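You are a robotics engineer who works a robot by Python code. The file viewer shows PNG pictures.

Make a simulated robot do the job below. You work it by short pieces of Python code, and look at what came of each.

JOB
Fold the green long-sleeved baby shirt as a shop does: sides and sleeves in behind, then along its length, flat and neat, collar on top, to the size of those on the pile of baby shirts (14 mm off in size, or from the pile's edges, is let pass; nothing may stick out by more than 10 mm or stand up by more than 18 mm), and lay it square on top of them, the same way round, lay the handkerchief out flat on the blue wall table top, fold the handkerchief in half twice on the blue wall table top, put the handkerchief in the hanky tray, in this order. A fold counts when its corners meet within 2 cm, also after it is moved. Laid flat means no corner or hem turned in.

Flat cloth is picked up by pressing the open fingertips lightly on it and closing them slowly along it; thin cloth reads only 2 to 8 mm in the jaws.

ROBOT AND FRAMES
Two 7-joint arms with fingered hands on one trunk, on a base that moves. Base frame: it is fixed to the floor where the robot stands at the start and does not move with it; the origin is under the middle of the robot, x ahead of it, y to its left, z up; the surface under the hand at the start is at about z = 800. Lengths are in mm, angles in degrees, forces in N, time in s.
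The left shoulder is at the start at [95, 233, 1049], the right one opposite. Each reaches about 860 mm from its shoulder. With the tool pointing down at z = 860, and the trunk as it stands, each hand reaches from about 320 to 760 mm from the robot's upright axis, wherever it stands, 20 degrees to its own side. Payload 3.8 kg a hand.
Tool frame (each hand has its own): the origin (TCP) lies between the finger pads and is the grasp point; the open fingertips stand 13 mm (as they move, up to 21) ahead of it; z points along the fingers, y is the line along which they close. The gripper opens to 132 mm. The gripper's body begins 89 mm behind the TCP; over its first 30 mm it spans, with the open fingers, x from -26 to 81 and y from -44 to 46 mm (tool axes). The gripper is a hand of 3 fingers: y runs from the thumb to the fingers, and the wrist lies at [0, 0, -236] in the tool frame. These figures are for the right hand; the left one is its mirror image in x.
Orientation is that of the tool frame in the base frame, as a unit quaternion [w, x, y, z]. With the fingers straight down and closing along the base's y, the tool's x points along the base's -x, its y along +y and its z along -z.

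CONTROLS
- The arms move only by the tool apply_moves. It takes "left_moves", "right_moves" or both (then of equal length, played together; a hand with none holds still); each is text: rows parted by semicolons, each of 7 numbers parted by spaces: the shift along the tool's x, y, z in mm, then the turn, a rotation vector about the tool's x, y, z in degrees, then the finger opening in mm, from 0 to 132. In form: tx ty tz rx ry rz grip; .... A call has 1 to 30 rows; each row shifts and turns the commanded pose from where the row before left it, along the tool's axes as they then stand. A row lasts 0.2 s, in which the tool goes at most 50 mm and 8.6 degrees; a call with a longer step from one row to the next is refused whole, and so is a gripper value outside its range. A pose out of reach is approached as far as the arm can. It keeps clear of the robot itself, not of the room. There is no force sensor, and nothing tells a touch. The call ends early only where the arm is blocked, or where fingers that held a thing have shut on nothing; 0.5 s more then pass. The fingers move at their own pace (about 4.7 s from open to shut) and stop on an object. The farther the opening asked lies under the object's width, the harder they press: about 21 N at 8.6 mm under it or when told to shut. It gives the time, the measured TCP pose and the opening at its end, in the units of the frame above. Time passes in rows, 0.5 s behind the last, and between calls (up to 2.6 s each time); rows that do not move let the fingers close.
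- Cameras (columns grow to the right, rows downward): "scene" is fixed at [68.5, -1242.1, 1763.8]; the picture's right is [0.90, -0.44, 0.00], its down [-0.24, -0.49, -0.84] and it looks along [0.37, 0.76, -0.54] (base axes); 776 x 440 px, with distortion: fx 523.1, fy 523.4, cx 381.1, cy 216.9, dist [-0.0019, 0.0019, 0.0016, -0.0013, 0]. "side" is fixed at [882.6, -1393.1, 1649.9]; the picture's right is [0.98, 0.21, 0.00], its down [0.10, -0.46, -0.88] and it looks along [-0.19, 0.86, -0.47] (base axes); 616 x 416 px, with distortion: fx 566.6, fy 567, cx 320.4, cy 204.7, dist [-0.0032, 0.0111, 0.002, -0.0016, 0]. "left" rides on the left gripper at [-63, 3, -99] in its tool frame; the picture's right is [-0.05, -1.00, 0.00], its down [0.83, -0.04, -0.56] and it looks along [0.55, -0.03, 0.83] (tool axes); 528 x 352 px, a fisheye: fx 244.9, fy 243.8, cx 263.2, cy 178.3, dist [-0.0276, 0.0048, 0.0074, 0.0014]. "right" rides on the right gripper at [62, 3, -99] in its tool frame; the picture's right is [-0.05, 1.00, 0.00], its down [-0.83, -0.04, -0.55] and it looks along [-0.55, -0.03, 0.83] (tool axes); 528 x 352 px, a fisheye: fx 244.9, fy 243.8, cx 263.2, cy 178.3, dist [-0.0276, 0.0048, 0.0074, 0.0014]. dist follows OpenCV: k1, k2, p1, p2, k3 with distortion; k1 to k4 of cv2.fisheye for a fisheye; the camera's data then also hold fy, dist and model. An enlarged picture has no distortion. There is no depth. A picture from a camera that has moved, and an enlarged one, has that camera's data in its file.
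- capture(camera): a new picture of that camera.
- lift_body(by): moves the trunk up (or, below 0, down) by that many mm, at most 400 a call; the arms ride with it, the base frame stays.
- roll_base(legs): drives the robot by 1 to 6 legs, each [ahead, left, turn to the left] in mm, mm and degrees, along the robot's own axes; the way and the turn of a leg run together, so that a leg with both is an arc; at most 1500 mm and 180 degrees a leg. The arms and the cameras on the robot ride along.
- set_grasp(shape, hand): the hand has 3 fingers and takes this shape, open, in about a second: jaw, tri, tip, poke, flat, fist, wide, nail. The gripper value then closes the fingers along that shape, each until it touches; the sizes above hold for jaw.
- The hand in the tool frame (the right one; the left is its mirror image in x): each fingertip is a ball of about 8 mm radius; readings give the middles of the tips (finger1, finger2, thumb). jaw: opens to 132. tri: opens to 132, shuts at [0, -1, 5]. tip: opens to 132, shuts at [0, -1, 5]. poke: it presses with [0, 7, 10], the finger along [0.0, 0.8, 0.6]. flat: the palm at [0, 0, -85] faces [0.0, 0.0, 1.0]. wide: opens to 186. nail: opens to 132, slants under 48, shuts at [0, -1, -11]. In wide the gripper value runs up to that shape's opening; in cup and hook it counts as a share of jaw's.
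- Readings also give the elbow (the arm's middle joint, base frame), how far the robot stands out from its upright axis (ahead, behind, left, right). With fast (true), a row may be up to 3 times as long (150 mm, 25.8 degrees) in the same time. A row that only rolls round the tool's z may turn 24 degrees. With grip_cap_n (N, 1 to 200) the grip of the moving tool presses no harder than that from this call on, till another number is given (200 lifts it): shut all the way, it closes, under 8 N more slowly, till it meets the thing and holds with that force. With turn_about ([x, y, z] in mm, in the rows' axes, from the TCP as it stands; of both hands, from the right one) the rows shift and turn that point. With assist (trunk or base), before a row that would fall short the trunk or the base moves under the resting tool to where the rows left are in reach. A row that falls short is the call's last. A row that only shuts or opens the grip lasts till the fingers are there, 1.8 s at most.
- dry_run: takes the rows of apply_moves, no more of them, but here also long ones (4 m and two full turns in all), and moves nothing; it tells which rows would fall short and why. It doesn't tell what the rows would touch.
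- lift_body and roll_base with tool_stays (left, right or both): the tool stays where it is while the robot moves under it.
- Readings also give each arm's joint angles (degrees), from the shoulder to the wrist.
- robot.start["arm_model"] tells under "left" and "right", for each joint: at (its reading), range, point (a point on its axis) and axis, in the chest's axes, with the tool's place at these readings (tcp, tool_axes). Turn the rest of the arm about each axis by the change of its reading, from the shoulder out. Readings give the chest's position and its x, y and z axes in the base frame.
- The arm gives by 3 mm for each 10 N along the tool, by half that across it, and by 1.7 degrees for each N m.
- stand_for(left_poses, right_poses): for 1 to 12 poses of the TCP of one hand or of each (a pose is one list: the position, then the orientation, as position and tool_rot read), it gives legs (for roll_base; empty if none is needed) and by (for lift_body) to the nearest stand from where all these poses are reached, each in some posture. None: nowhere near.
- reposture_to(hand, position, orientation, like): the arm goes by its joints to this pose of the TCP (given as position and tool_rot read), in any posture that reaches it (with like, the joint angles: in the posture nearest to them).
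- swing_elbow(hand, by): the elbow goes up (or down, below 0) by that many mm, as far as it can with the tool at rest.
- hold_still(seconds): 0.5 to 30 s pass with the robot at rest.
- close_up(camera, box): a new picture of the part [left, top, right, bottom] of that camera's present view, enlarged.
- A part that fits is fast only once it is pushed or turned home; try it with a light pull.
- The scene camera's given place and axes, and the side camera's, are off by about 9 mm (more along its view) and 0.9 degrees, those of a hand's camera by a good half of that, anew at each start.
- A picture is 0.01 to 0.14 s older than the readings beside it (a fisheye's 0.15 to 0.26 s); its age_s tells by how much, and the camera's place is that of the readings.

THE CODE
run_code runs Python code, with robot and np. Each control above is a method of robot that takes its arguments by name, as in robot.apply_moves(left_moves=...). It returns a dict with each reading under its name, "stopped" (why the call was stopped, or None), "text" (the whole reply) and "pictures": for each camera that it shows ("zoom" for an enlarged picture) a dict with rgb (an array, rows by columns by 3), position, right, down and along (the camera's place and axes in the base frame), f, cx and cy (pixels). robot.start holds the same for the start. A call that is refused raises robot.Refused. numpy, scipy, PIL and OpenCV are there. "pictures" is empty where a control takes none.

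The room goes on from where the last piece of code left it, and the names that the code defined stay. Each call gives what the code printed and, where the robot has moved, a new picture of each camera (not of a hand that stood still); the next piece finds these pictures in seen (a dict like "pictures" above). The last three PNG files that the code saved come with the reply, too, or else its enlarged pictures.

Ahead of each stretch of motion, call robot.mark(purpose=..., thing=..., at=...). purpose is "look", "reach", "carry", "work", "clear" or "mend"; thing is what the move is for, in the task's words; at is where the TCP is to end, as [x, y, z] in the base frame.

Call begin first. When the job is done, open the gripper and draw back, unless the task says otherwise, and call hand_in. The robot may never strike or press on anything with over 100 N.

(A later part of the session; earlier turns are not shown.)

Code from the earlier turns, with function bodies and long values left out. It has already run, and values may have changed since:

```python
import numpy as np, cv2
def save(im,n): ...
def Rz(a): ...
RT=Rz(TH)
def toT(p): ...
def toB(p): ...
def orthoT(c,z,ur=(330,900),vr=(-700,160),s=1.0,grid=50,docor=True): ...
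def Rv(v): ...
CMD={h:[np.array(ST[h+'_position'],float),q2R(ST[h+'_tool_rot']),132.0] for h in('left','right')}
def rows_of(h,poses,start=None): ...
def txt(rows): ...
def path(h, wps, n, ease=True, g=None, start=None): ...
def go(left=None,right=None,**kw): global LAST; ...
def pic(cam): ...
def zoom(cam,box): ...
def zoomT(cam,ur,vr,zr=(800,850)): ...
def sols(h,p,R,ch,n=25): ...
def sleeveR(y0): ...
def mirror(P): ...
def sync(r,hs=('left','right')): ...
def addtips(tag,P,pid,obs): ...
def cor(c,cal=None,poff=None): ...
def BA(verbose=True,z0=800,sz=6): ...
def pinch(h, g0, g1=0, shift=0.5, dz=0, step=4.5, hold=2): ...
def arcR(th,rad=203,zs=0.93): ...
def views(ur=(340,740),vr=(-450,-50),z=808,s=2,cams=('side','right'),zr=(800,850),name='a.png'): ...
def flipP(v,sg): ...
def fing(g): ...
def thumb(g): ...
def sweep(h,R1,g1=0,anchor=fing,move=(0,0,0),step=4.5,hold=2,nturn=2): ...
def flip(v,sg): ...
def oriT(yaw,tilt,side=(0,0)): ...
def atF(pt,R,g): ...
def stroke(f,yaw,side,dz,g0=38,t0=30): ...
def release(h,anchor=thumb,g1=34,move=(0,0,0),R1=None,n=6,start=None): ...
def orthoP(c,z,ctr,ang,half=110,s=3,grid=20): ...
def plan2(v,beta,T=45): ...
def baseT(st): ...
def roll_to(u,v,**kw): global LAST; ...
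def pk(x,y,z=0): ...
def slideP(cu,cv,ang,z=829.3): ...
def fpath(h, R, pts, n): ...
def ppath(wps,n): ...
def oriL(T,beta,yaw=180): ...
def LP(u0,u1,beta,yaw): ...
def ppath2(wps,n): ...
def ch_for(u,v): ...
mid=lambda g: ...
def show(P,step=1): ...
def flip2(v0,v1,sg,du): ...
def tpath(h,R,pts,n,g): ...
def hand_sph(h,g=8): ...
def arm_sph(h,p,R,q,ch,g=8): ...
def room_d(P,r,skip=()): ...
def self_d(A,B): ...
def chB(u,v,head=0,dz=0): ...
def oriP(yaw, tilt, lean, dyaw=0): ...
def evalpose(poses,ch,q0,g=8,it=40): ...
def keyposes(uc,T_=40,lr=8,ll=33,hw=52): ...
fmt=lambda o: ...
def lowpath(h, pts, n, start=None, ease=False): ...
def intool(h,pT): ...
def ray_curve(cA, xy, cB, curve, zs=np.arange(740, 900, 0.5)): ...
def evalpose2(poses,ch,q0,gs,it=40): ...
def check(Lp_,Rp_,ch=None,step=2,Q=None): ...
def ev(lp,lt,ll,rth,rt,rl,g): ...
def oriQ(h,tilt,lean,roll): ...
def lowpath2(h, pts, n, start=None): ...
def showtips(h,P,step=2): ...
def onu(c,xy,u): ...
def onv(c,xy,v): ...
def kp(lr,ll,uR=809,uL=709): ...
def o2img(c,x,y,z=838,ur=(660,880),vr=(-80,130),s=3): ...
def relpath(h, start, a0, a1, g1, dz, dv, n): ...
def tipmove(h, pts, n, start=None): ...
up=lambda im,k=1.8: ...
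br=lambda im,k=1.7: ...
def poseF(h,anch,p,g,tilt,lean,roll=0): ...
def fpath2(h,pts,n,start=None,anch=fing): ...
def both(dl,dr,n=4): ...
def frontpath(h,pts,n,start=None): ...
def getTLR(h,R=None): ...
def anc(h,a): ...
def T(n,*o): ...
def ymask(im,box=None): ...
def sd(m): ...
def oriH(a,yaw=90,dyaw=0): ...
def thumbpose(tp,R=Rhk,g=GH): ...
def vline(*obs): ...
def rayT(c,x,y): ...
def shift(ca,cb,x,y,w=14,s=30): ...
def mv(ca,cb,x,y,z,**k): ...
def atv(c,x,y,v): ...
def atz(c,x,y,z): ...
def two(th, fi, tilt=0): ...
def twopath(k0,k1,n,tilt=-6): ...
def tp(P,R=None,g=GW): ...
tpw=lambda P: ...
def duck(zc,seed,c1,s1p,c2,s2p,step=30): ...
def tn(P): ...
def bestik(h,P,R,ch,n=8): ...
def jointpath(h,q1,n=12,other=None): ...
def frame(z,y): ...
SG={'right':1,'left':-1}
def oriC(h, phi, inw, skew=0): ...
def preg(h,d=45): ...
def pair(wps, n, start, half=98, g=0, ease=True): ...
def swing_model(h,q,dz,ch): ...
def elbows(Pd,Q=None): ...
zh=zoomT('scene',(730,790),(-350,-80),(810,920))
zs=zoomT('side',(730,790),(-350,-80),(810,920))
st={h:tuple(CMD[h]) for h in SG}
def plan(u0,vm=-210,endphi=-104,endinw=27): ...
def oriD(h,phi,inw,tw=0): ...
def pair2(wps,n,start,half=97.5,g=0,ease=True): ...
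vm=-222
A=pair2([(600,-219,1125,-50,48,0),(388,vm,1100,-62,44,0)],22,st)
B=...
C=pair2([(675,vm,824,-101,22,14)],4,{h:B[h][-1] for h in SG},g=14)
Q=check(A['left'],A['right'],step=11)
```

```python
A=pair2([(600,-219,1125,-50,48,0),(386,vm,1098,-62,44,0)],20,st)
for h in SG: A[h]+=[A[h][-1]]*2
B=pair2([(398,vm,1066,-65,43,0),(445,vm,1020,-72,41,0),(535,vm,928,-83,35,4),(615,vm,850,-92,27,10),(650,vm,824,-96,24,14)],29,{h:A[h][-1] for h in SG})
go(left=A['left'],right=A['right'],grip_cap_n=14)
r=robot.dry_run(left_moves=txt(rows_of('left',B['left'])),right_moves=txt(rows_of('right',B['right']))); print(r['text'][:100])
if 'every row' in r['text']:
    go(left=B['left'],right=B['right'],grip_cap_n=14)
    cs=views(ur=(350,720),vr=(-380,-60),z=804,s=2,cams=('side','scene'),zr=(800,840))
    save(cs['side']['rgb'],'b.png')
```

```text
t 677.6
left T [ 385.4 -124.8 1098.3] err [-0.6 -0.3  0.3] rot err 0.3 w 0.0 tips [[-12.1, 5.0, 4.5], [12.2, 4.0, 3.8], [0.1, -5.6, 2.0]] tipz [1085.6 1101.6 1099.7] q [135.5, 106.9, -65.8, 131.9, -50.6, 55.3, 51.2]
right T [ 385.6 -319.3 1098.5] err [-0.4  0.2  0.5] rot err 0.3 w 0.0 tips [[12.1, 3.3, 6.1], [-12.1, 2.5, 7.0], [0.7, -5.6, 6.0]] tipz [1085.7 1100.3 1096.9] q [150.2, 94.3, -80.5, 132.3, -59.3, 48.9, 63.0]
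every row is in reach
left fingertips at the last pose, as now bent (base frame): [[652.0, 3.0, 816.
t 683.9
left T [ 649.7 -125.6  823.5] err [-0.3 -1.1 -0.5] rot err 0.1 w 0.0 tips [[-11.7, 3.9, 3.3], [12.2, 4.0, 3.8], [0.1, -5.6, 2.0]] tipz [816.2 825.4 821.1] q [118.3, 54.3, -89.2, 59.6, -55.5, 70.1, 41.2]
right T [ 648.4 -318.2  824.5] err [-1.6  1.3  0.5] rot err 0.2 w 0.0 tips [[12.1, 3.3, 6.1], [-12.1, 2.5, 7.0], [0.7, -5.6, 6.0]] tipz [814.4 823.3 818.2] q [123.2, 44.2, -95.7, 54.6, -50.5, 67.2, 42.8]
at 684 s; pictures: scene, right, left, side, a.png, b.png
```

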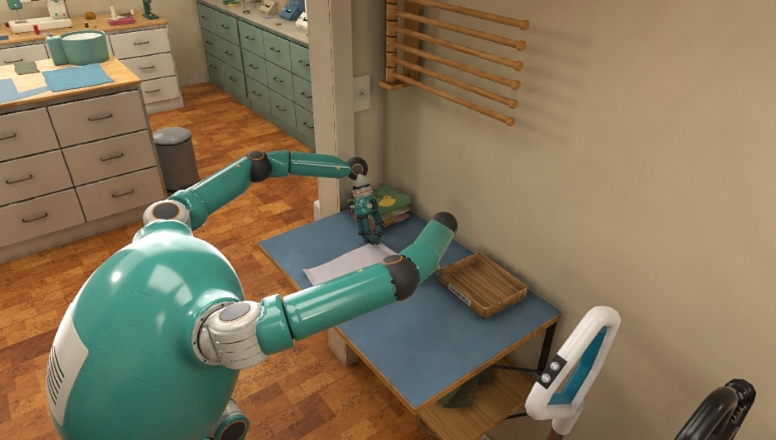

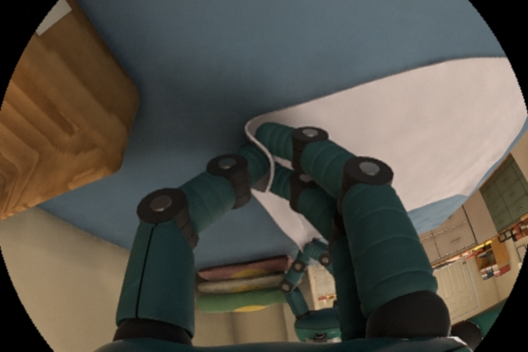

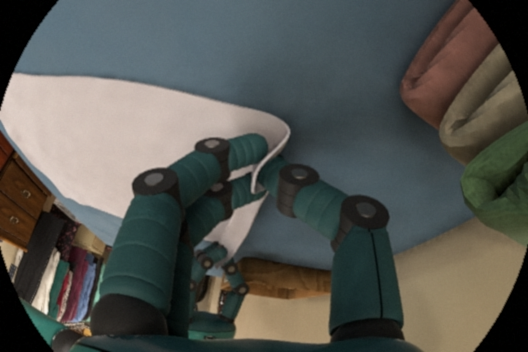

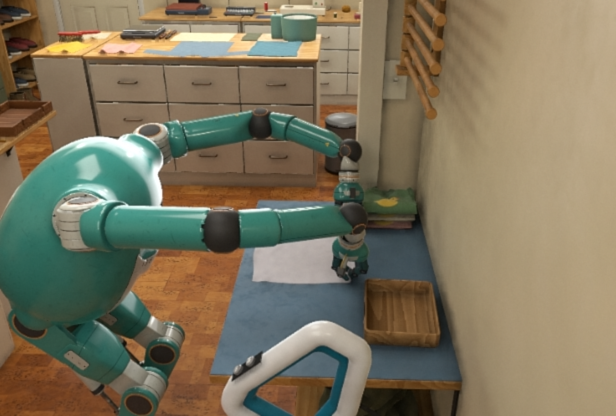

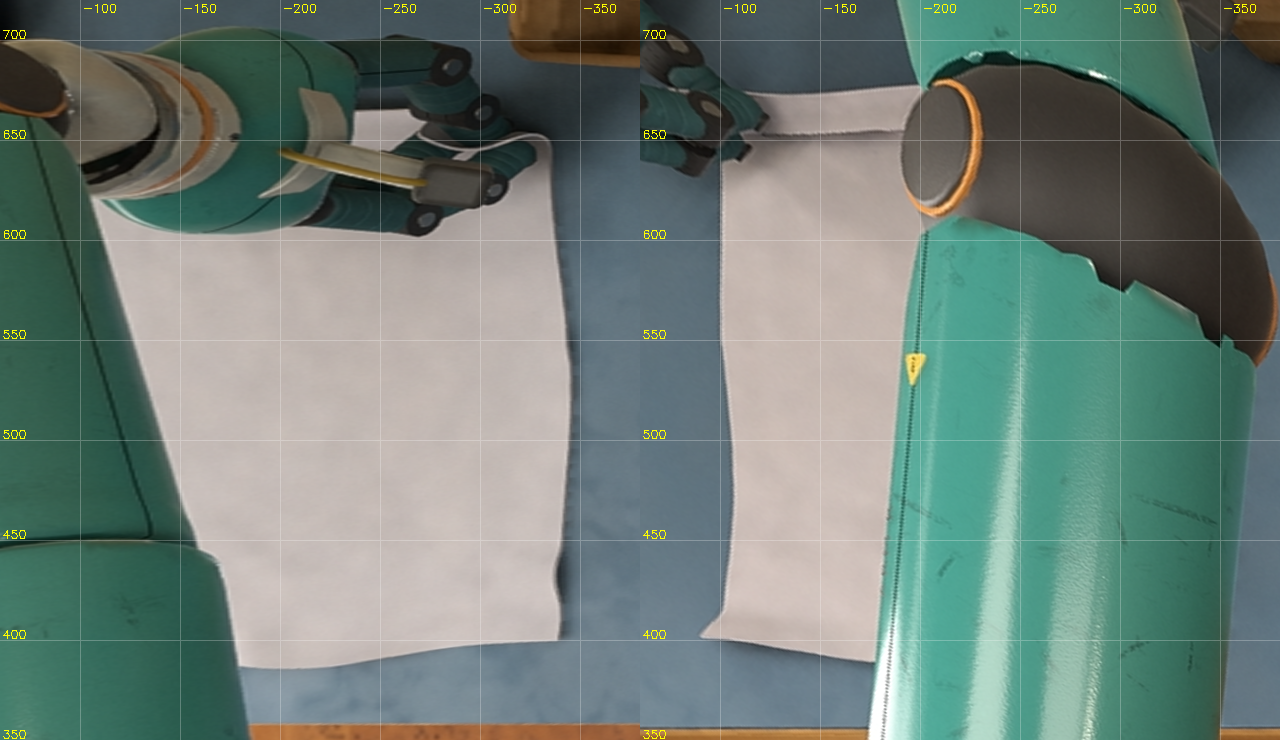

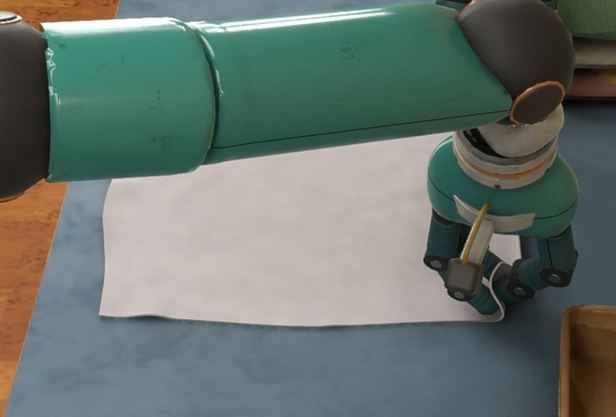

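```python
st={h:tuple(CMD[h]) for h in SG}
C={h:path(h,[((668,vm-SG[h]*99,824),oriD(h,-93,20,16))],5,g=[5,9,13,16,16],ease=False) for h in SG}
check(C['left'],C['right'],step=5)
robot.mark(purpose='clear',thing='handkerchief: let go of the far corners',at=[float(x) for x in toB((690,-322,880))])
go(left=C['left'],right=C['right'],grip_cap_n=14)
zs=zoomT('side',(620,720),(-350,-290),(800,850)); save(br(zs['rgb'],1.2),'b.png')
zl=zoom('left',[180,60,360,260]); zr_=zoom('right',[170,60,350,260])
save(np.hstack([br(zl['rgb'],1.4),br(zr_['rgb'],1.4)]),'a.png')
```

```text
4 {'left': (0.0, 44, 'table', 6), 'right': (0.0, 45, 'table', 6), 'self': 148} [120, 51, -90, 55, -60, 71, 43] [124, 40, -95, 48, -55, 70, 44]
t 685.4
left T [ 667.3 -123.   824.5] err [-0.7  0.   0.5] rot err 0.2 w 15.8 tips [[-12.1, 16.3, 4.4], [11.7, 16.1, 4.5], [-0.7, -17.3, 4.6]] tipz [817.  825.1 819.1] q [120.4, 51.5, -91.3, 56.3, -59.3, 70.3, 43.4]
right T [ 666.7 -320.7  824.7] err [-1.3  0.3  0.7] rot err 0.3 w 15.1 tips [[11.8, 15.5, 5.0], [-12.3, 16.1, 4.9], [0.4, -17.3, 4.1]] tipz [816.8 825.2 819.8] q [124.7, 40.2, -97.7, 48.7, -53.1, 68.7, 43.8]
at 685 s; pictures: scene, right, left, side, b.png, a.png
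```

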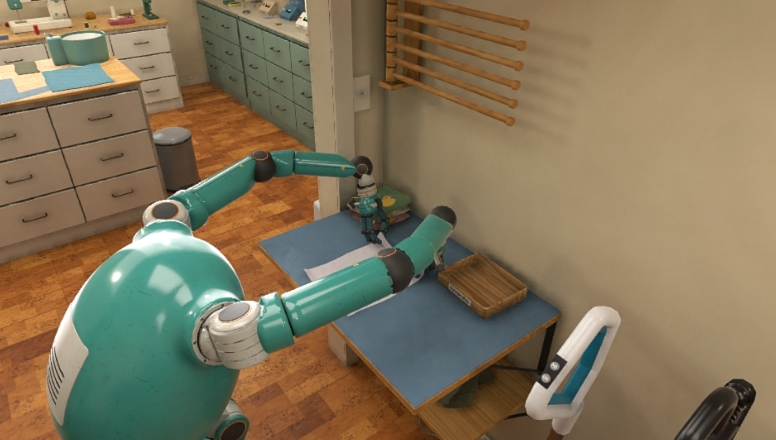

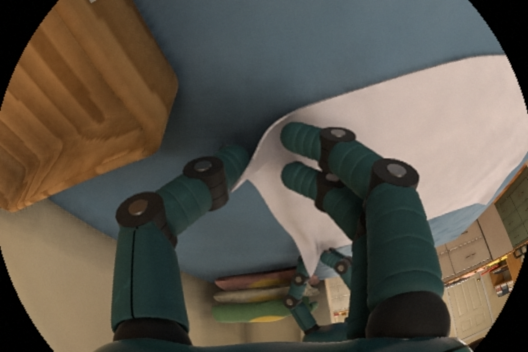

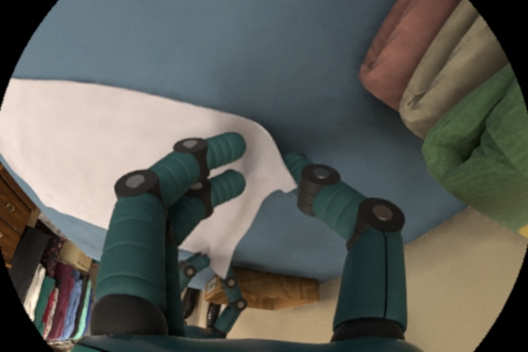

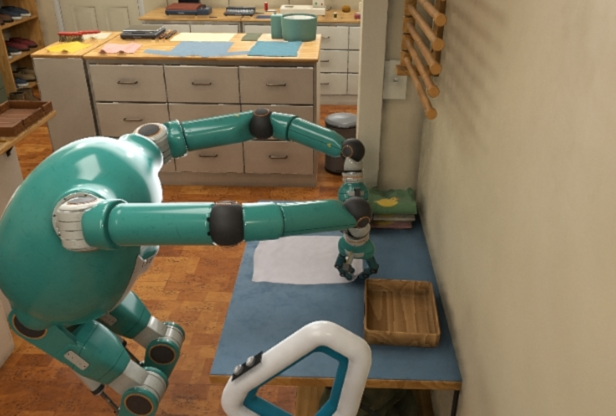

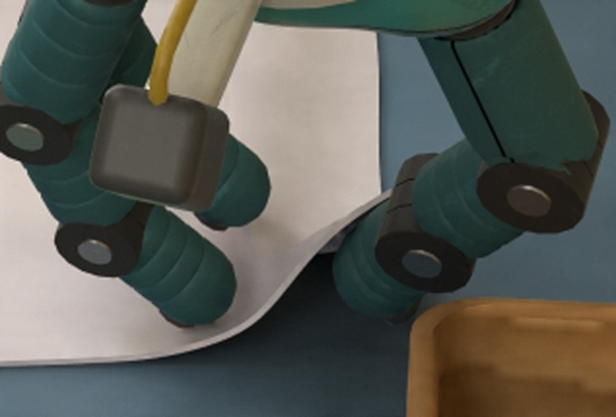

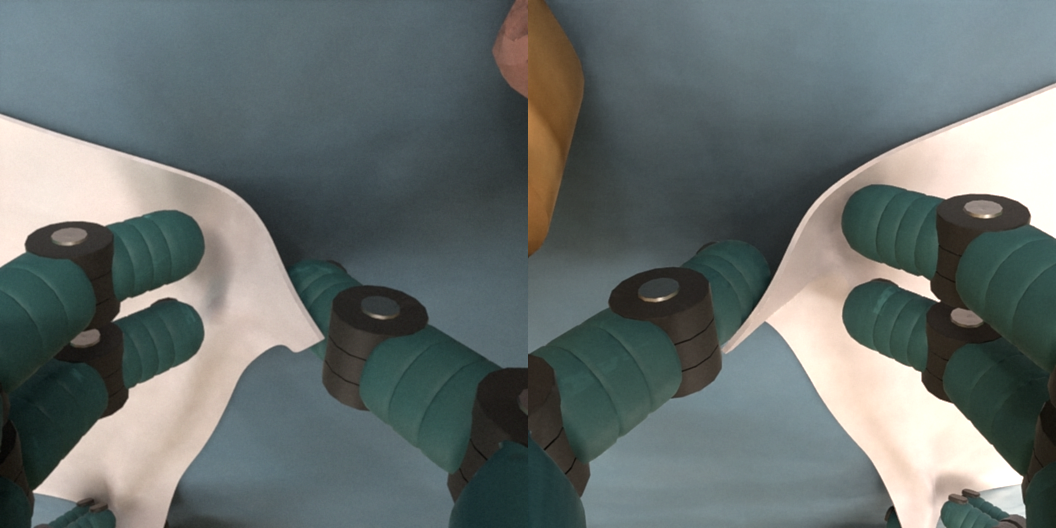

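```python
C={h:path(h,[((682,vm-SG[h]*100,825),oriD(h,-88,16,18)),((686,vm-SG[h]*101,836),oriD(h,-87,14,18)),((680,vm-SG[h]*102,868),oriD(h,-86,10,18))],11,g=[20,24,28,32]+[32]*7) for h in SG}
for h in SG: C[h]+=[C[h][-1]]*3
check(C['left'],C['right'],step=3)
go(left=C['left'],right=C['right'],grip_cap_n=14)
cs=views(ur=(350,730),vr=(-380,-60),z=804,s=2,cams=('side','scene'),zr=(800,840))
cl=pic('left'); cr=pic('right')
save(np.hstack([orthoT(c,804,(560,740),(-370,-70),2.2) for c in (cl,cr)]),'b.png')
zs=zoomT('side',(620,720),(-350,-290),(800,850)); save(br(zs['rgb'],1.2),'c.png')
```

```text
2 {'left': (0.0, 45, 'table', 6), 'right': (0.0, 45, 'table', 6), 'self': 143} [121, 50, -91, 55, -63, 70, 46] [125, 39, -97, 47, -58, 69, 46]
5 {'left': (0.0, 43, 'table', 18), 'right': (0.0, 43, 'table', 18), 'self': 143} [123, 48, -92, 54, -68, 72, 49] [126, 36, -96, 45, -63, 71, 49]
8 {'left': (0.0, 39, 'pile', 33), 'right': (0.0, 39, 'tray', 32), 'self': 141} [126, 48, -91, 54, -70, 76, 51] [129, 35, -95, 44, -66, 76, 50]
11 {'left': (0.0, 37, 'pile', 37), 'right': (0.0, 38, 'tray', 36), 'self': 141} [126, 48, -90, 55, -71, 78, 52] [129, 36, -93, 45, -68, 77, 52]
13 {'left': (0.0, 37, 'pile', 37), 'right': (0.0, 37, 'tray', 36), 'self': 141} [126, 48, -89, 55, -72, 78, 52] [128, 36, -92, 45, -69, 78, 52]
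t 688.2
left T [ 679.  -120.1  867.6] err [-1.  -0.1 -0.4] rot err 0.3 w 31.2 tips [[-11.7, 23.5, 5.2], [11.7, 24.2, 5.2], [-0.3, -25.0, 3.9]] tipz [858.9 863.  865.4] q [128.6, 48.0, -96.2, 55.2, -66.6, 75.2, 50.7]
right T [ 678.6 -323.9  867.8] err [-1.4  0.1 -0.2] rot err 0.2 w 31.0 tips [[12.3, 24.2, 4.8], [-11.5, 24.4, 6.0], [-0.1, -25.9, 4.4]] tipz [859.3 862.3 865.2] q [132.3, 35.4, -102.8, 45.3, -59.3, 74.2, 50.1]
at 688 s; pictures: scene, right, left, side, a.png, b.png, c.png
```

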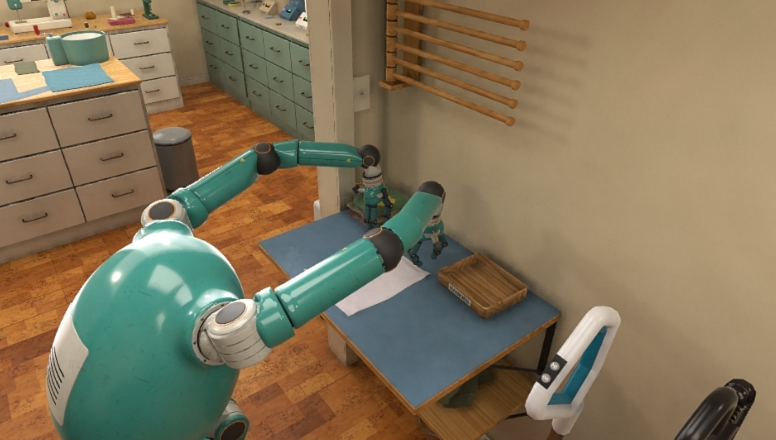

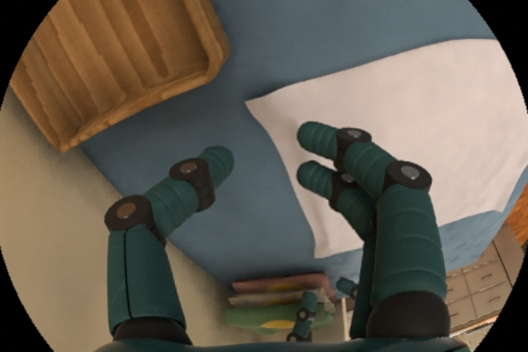

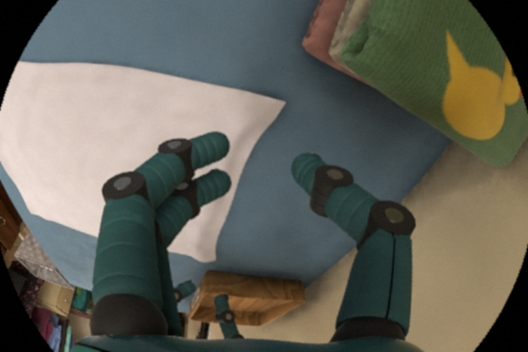

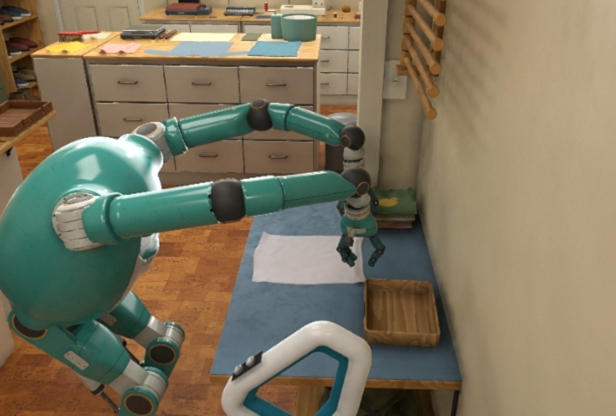

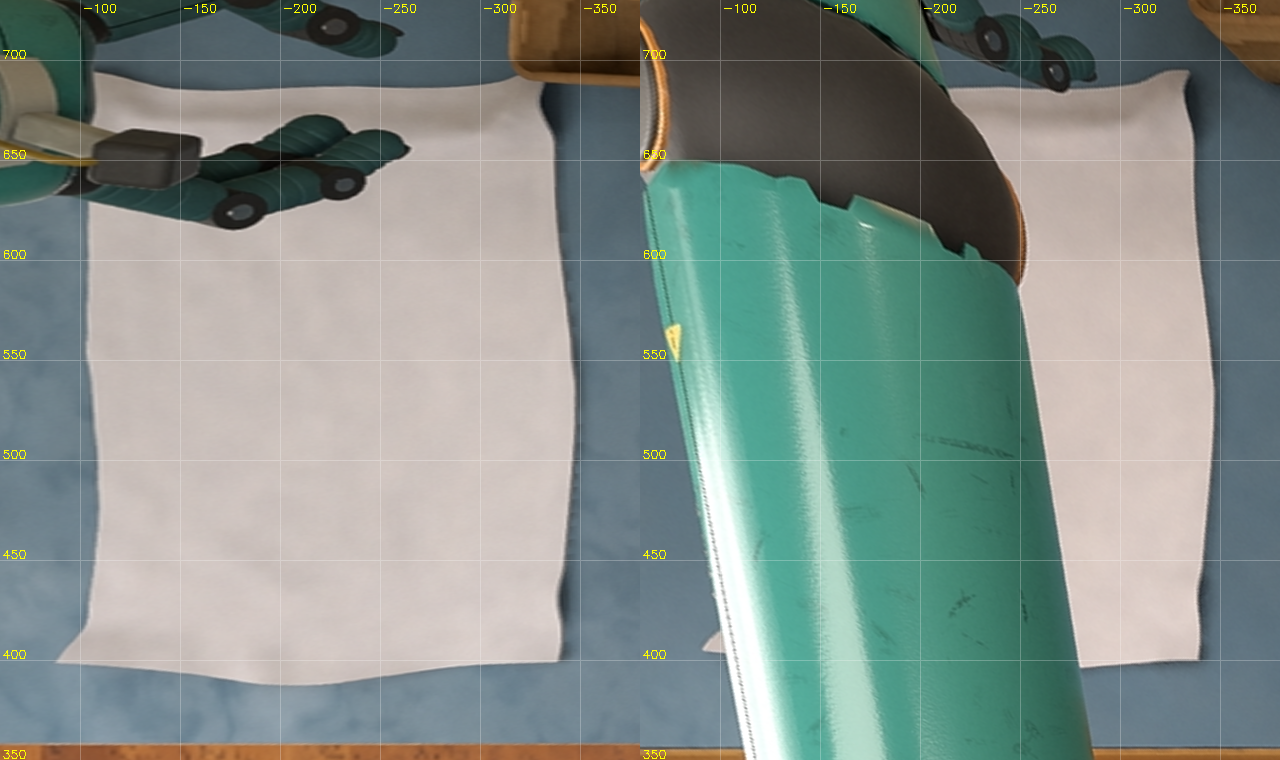

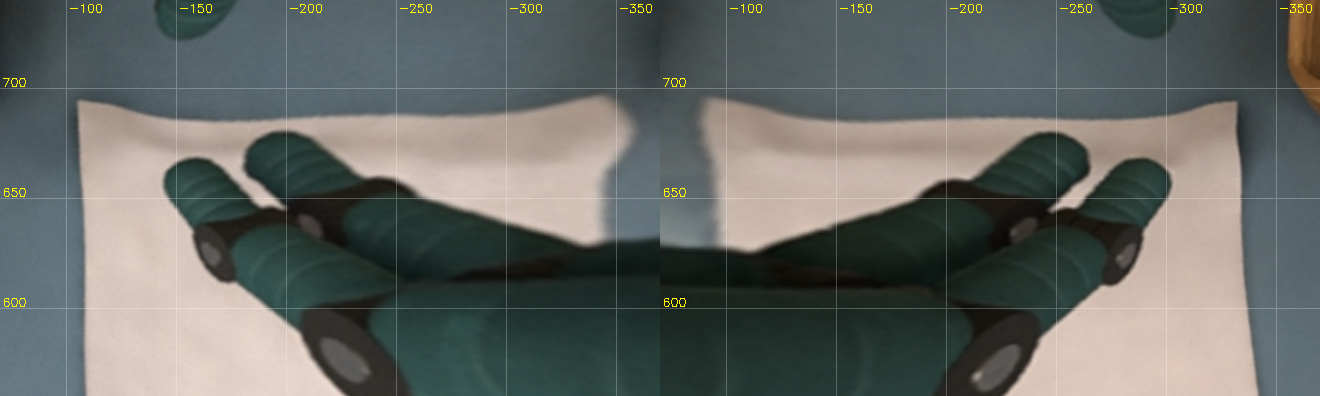

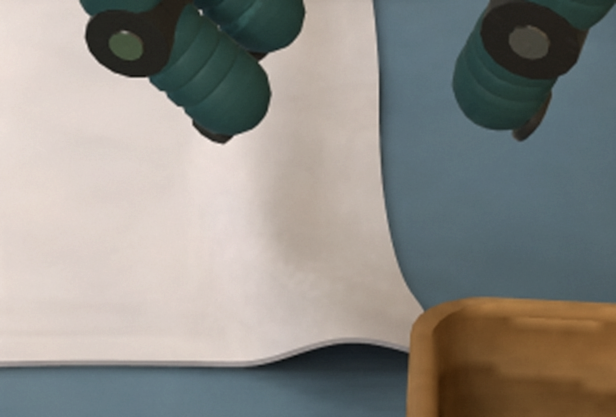

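```python
r=robot.hold_still(seconds=2.5); LAST=r
zA=zoomT('side',(380,440),(-130,-80),(800,820)); zB=zoomT('scene',(380,440),(-130,-80),(800,820))
zC=zoomT('side',(380,440),(-360,-310),(800,820)); zD=zoomT('scene',(380,440),(-360,-310),(800,820))
save(np.vstack([np.hstack([zA['rgb'][:400],zB['rgb'][:400]]),np.hstack([zC['rgb'][:400],zD['rgb'][:400]])]),'a.png')
zl=zoom('left',[220,60,320,160]); zr_=zoom('right',[210,60,310,160]); save(np.hstack([br(zl['rgb'],1.3),br(zr_['rgb'],1.3)]),'b.png')
zE=zoomT('scene',(650,710),(-350,-300),(800,820)); save(zE['rgb'],'c.png')
```

```text
at 691 s; pictures: scene, side, a.png, b.png, c.png
```

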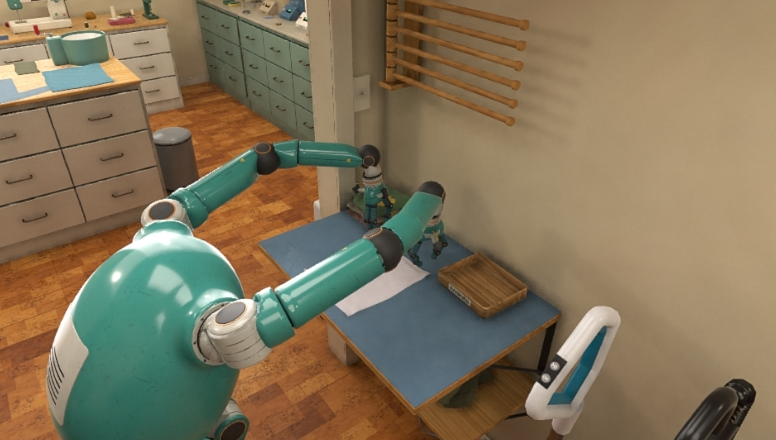

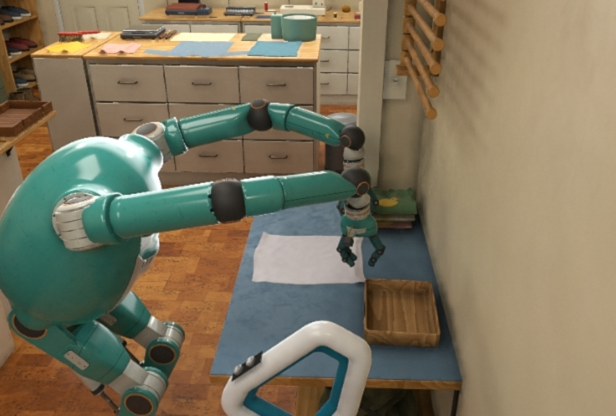

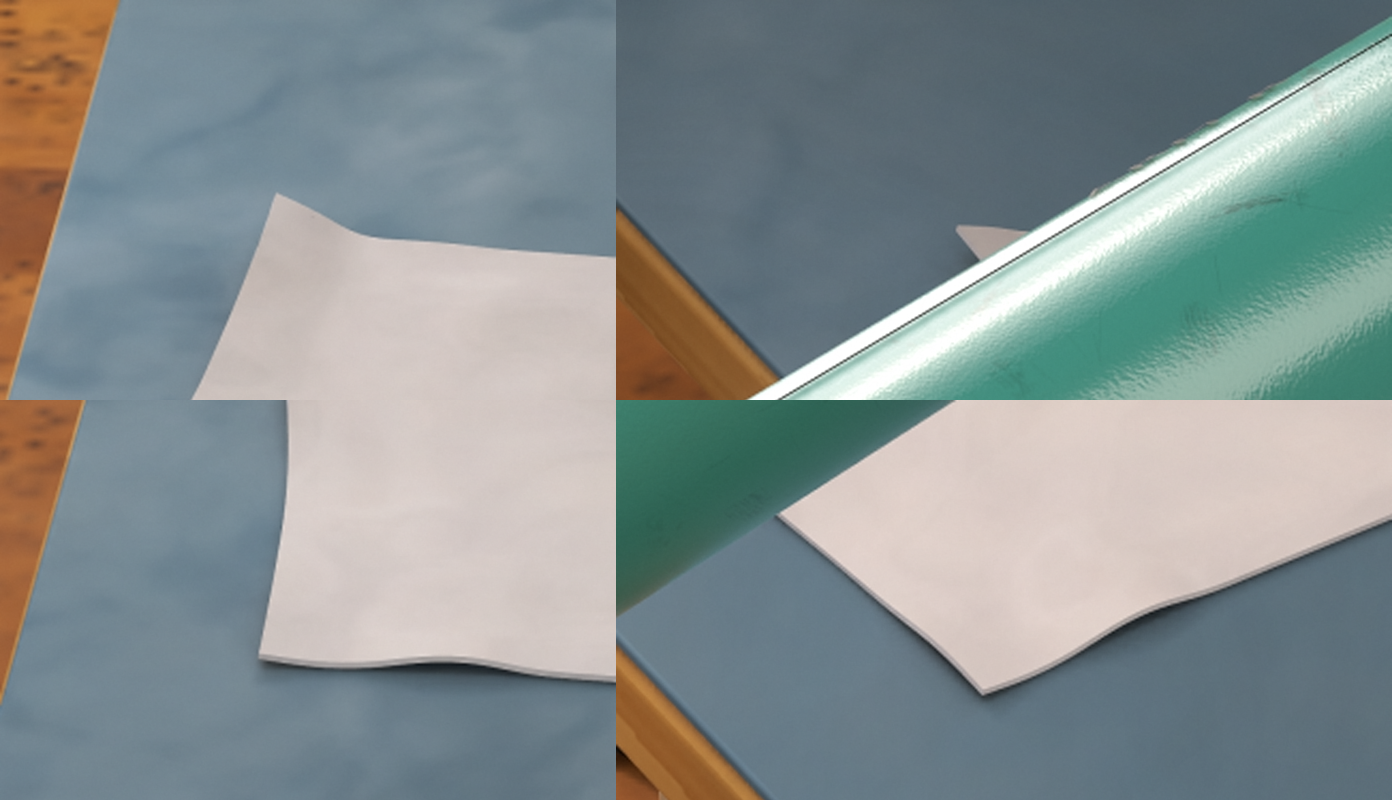

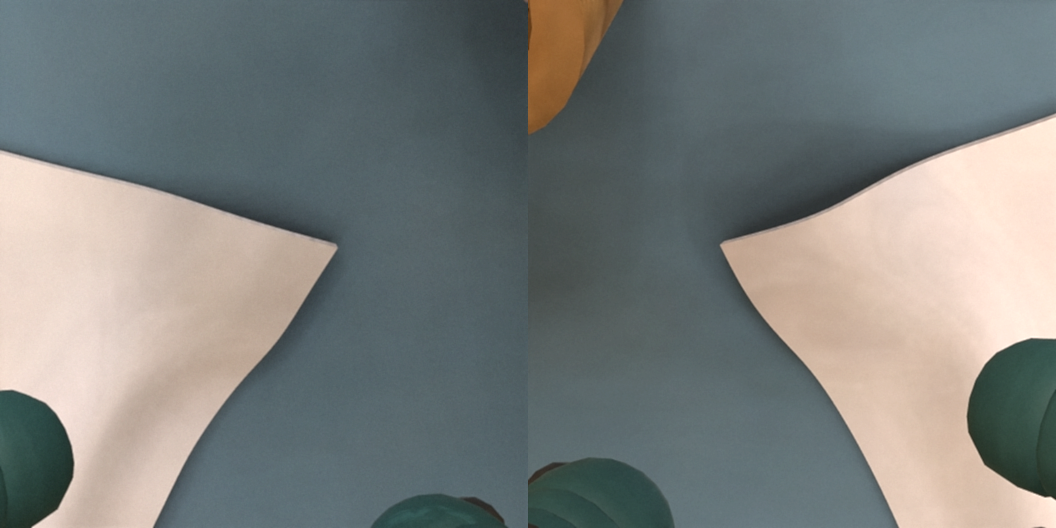

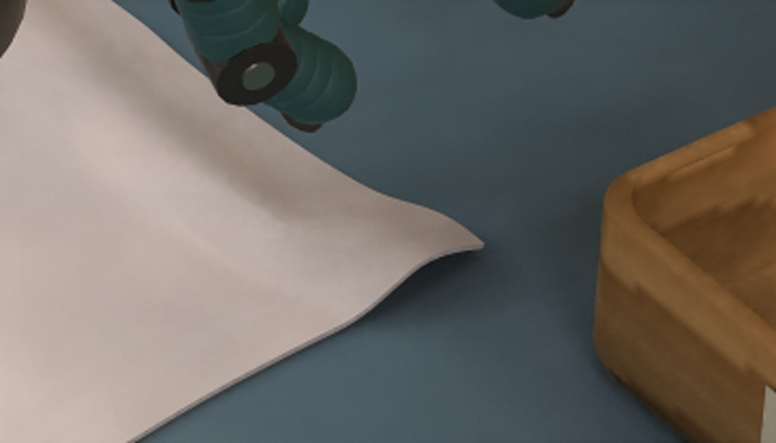

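```python
T('near left',(zA,277,194),(zB,957-616,226)); T('near right',(zC,260,256),(zD,983-616,292))
zl2=zoom('left',[185,225,245,285]); zr2=zoom('right',[285,225,345,285]); save(np.hstack([br(zl2['rgb'],1.3),br(zr2['rgb'],1.3)]),'a.png')
T('far right',(zE,484,245),(zr_,721-528,244))
zF=zoomT('side',(660,710),(-130,-90),(800,820)); save(zF['rgb'],'b.png')
```

```text
near left [401.2 -99.9 810.9] [0.3 0.3]
near right [ 399.9 -339.5  804.1] [0.2 0.2]
far right [ 695.1 -331.9  802.2] [1.6 1.6]
at 691 s; pictures: a.png, b.png
```

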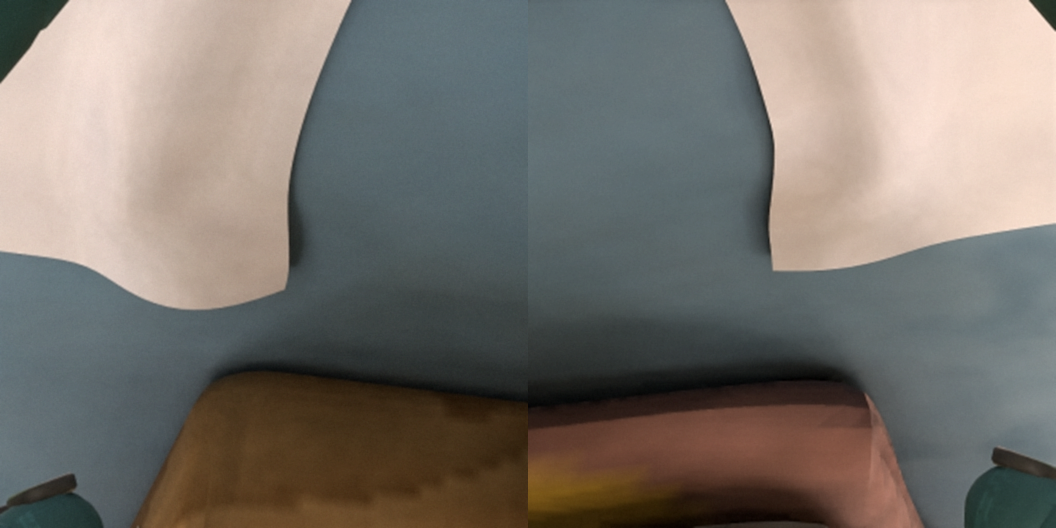

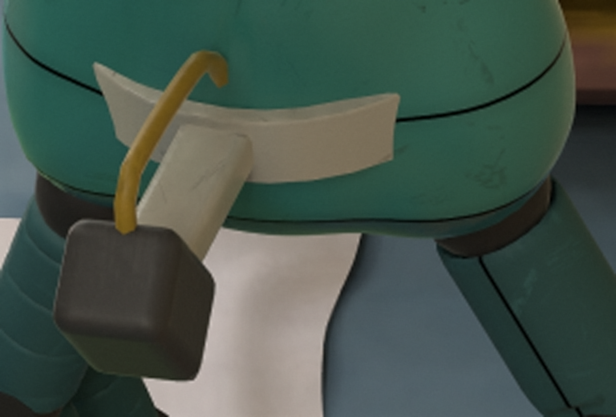

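```python
T('far right',(zr_,721-528,244),(zl2,286,290)); T('far right 3',(zr_,721-528,244),(zl2,286,290),(zE,484,245)); T('far left',(zl,338,247),(zr2,773-528,270))
T('right arch',(zE,430,260),(zl2,195,309))
for nm,c,pts in(('L',zl,[(338,247),(275,345),(215,420),(160,520)]),('R',zr_,[(193,244),(240,325),(295,390),(360,515)])):
    print(nm,[atz(c,x,y,808)[:2].tolist() for x,y in pts])
```

```text
far right [ 694.  -333.5  809.7] [2.1 2.1]
far right 3 [ 693.9 -335.   807.6] [2.5 3.  2.6]
far left [ 693.2 -102.9  810.4] [0. 0.]
right arch [ 679.9 -338.4  811.5] [2.5 2.5]
L [[694.0, -103.9], [691.3, -121.3], [687.3, -136.8], [685.3, -158.8]]
R [[692.4, -333.1], [690.9, -319.0], [687.1, -305.7], [685.2, -278.6]]
at 691 s; pictures: none, as the robot has not moved
```

```python
Rup=oriH(0); F1={'left':(680.5,-119.5),'right':(680.5,-318)}
E1={h:path(h,[((F1[h][0]+1,F1[h][1],840),Rup),((*F1[h],816),Rup)],9,g=24) for h in SG}
for h in SG: E1[h]+=[E1[h][-1]]
check(E1['left'],E1['right'],step=3)
robot.mark(purpose='reach',thing='far corners of the handkerchief',at=[float(x) for x in E1['right'][-1][0]])
go(left=E1['left'],right=E1['right'],grip_cap_n=14)
zl=zoom('left',[180,80,350,250]); zr_=zoom('right',[180,80,350,250]); save(np.hstack([br(zl['rgb'],1.3),br(zr_['rgb'],1.3)]),'a.png')
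zs=zoomT('side',(630,720),(-350,-290),(800,850)); save(br(zs['rgb'],1.2),'c.png')
```

```text
2 {'left': (0.0, 34, 'pile', 41), 'right': (0.0, 31, 'tray', 39), 'self': 145} [128, 43, -95, 48, -68, 81, 42] [130, 29, -99, 33, -62, 81, 40]
5 {'left': (0.0, 29, 'table', 29), 'right': (7.6, 16, 'table', 29), 'self': 109} [126, 36, -95, 36, -70, 86, 29] [128, 20, -98, 18, -66, 89, 25]
8 {'left': (0.0, 30, 'table', 1), 'right': (8.6, 1, 'table', 1), 'self': 102} [123, 35, -94, 36, -72, 85, 27] [124, 12, -96, 3, -69, 90, 17]
9 {'left': (0.0, 30, 'table', 1), 'right': (8.5, 16, 'table', 1), 'self': 102} [123, 35, -94, 36, -72, 85, 27] [125, 19, -94, 18, -70, 87, 24]
t 692.3
left T [ 680.8 -120.1  843.6] err [ 0.3 -0.6 27.6] rot err 1.7 w 24.0 tips [[-11.5, 19.5, 5.8], [12.7, 20.2, 4.8], [0.8, -21.4, 4.3]] tipz [837.5 838.9 839.4] q [126.4, 35.8, -97.2, 36.2, -67.9, 85.6, 28.3]
right T [ 679.3 -318.4  851.4] err [-1.2 -0.4 35.4] rot err 5.4 w 25.9 tips [[12.3, 20.0, 4.7], [-12.2, 18.4, 5.1], [-0.1, -21.7, 3.9]] tipz [845.7 846.5 848. ] q [127.0, 17.4, -93.2, 12.0, -69.2, 89.6, 24.9]
at 692 s; pictures: scene, right, left, side, a.png, c.png
```

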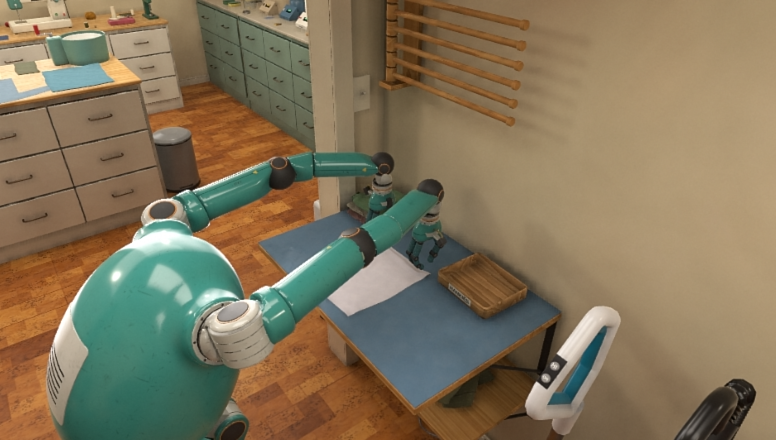

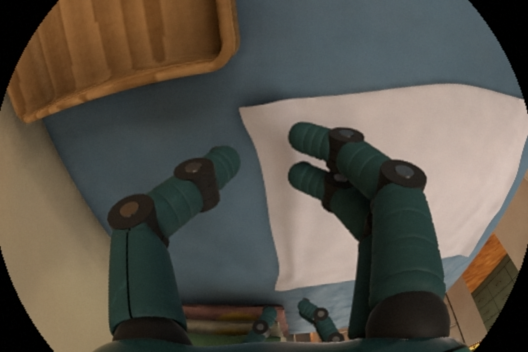

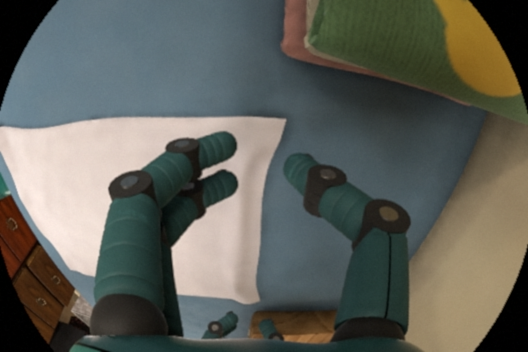

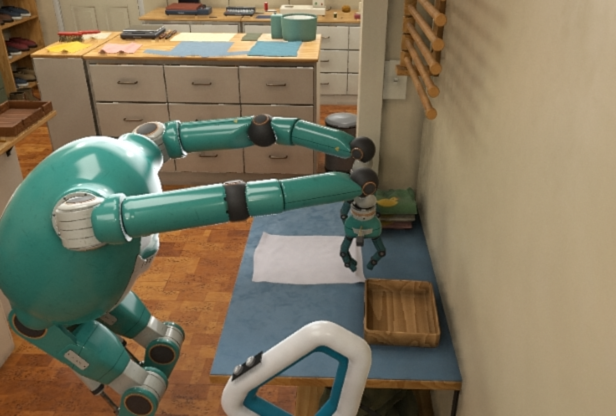

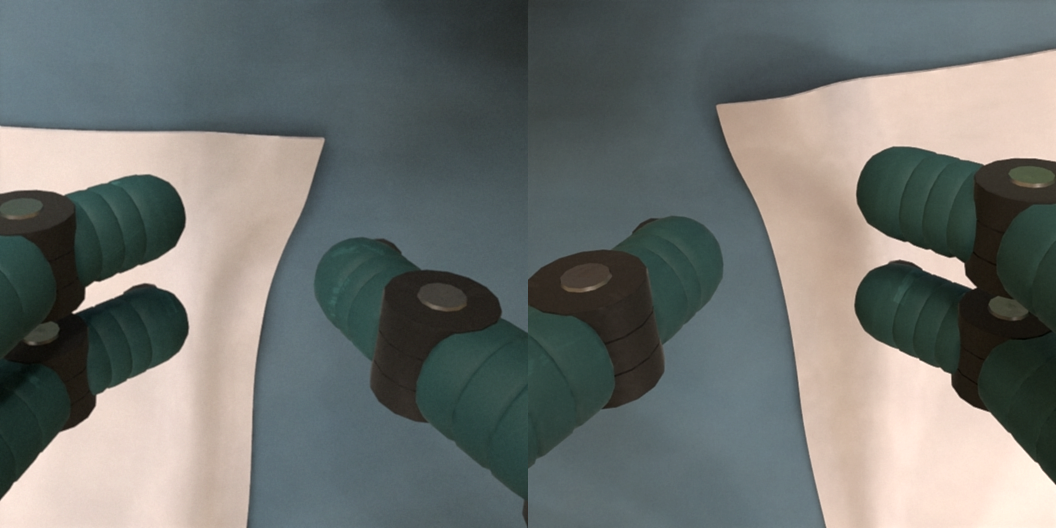

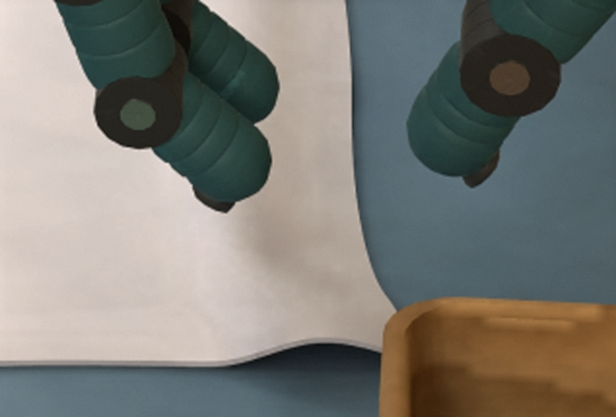

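```python
print(LAST['text'][:600])
sync(LAST)
r=roll_to(12,-251,tool_stays='both')
for h in SG: CMD[h][2]=24.
E1={h:path(h,[((*F1[h],832),Rup),((*F1[h],816),Rup)],7,g=24) for h in SG}
for h in SG: E1[h]+=[E1[h][-1]]
check(E1['left'],E1['right'],step=4)
r=robot.dry_run(left_moves=txt(rows_of('left',E1['left'])),right_moves=txt(rows_of('right',E1['right']))); print(r['text'][:100])
```

```text
time: 692.3
left_position: [691.3, 7.3, 843.6]
left_tool_rot: [0.002, 0.778, -0.629, 0.007]
left_gripper_width: 24.0
left_shape: jaw
left_fingertips: [[-11.5, 19.5, 5.8], [12.7, 20.2, 4.8], [0.8, -21.4, 4.3]]
left_joint angles: [126.4, 35.8, -97.2, 36.2, -67.9, 85.6, 28.3]
left_elbow: [395.9, 66.9, 1089.0]
right_position: [726.3, -187.9, 851.4]
right_tool_rot: [-0.024, 0.744, -0.668, -0.011]
right_gripper_width: 25.9
right_shape: jaw
right_fingertips: [[12.3, 20.0, 4.7], [-12.2, 18.4, 5.1], [-0.1, -21.7, 3.9]]
right_joint angles: [127.0, 17.4, -93.2, 12.0, -69.2, 89.6, 24.9]
right_elbow: [454.
stopped None base (array([  11.7, -251.7]), 9.4)
left T [ 679.5 -118.8  843.9] err [0. 0. 0.] rot err 0.0 w 24.0 tips [[-11.5, 19.5, 5.8], [12.7, 20.2, 4.8], [0.8, -21.4, 4.3]] tipz [837.8 839.2 839.7] q [127.9, 44.5, -97.7, 55.4, -68.9, 82.0, 38.3]
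right T [ 679.1 -317.7  851.3] err [0. 0. 0.] rot err 0.0 w 25.9 tips [[12.3, 20.0, 4.7], [-12.2, 18.4, 5.1], [-0.1, -21.7, 3.9]] tipz [845.6 846.3 847.9] q [129.0, 33.2, -95.1, 46.8, -68.9, 82.8, 42.6]
3 {'left': (0.0, 33, 'table', 14), 'right': (0.0, 30, 'table', 19), 'self': 103} [126, 43, -96, 54, -71, 82, 37] [127, 30, -95, 41, -70, 85, 36]
7 {'left': (0.0, 34, 'table', 1), 'right': (0.0, 31, 'table', 1), 'self': 102} [124, 43, -95, 54, -72, 81, 37] [125, 29, -94, 41, -72, 84, 36]
every row is in reach
left fingertips at the last pose, as now bent (base frame): [[669.0, 16.0, 810
at 694 s; pictures: scene, side
```

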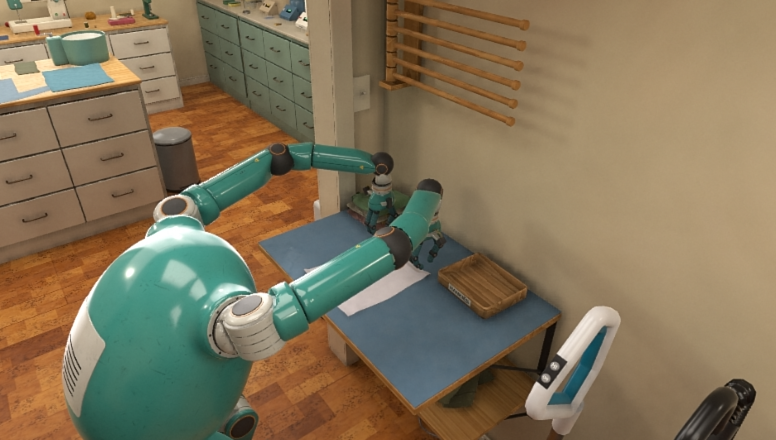

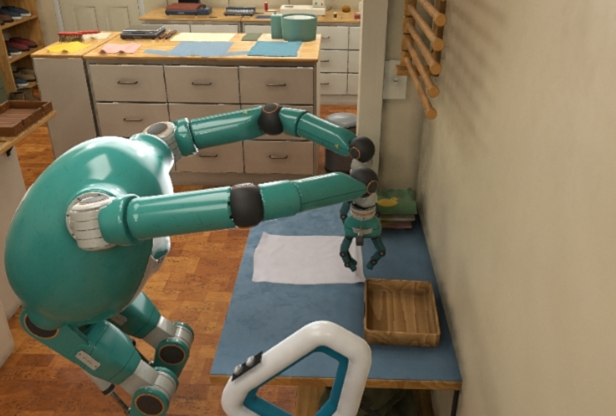

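```python
go(left=E1['left'],right=E1['right'],grip_cap_n=14)
zl=zoom('left',[180,80,350,250]); zr_=zoom('right',[180,80,350,250]); save(np.hstack([br(zl['rgb'],1.3),br(zr_['rgb'],1.3)]),'a.png')
zs=zoomT('side',(630,720),(-350,-290),(800,850)); save(br(zs['rgb'],1.2),'c.png')
zE=zoomT('scene',(640,720),(-350,-300),(800,830)); save(zE['rgb'],'b.png')
```

```text
t 696.3
left T [ 680.5 -119.6  817.3] err [ 0.  -0.1  1.3] rot err 0.1 w 24.0 tips [[-11.3, 19.6, 4.6], [12.7, 20.2, 4.8], [0.8, -21.4, 4.3]] tipz [812.7 812.5 813. ] q [125.6, 42.9, -98.1, 54.2, -69.8, 80.5, 36.5]
right T [ 680.4 -318.1  818.1] err [-0.1 -0.1  2.1] rot err 0.3 w 25.4 tips [[12.2, 19.4, 4.7], [-12.2, 18.4, 5.1], [-0.1, -21.7, 3.9]] tipz [813.3 813.  814.2] q [126.1, 29.3, -95.8, 41.5, -70.1, 83.1, 36.2]
at 696 s; pictures: scene, right, left, side, a.png, c.png, b.png
```

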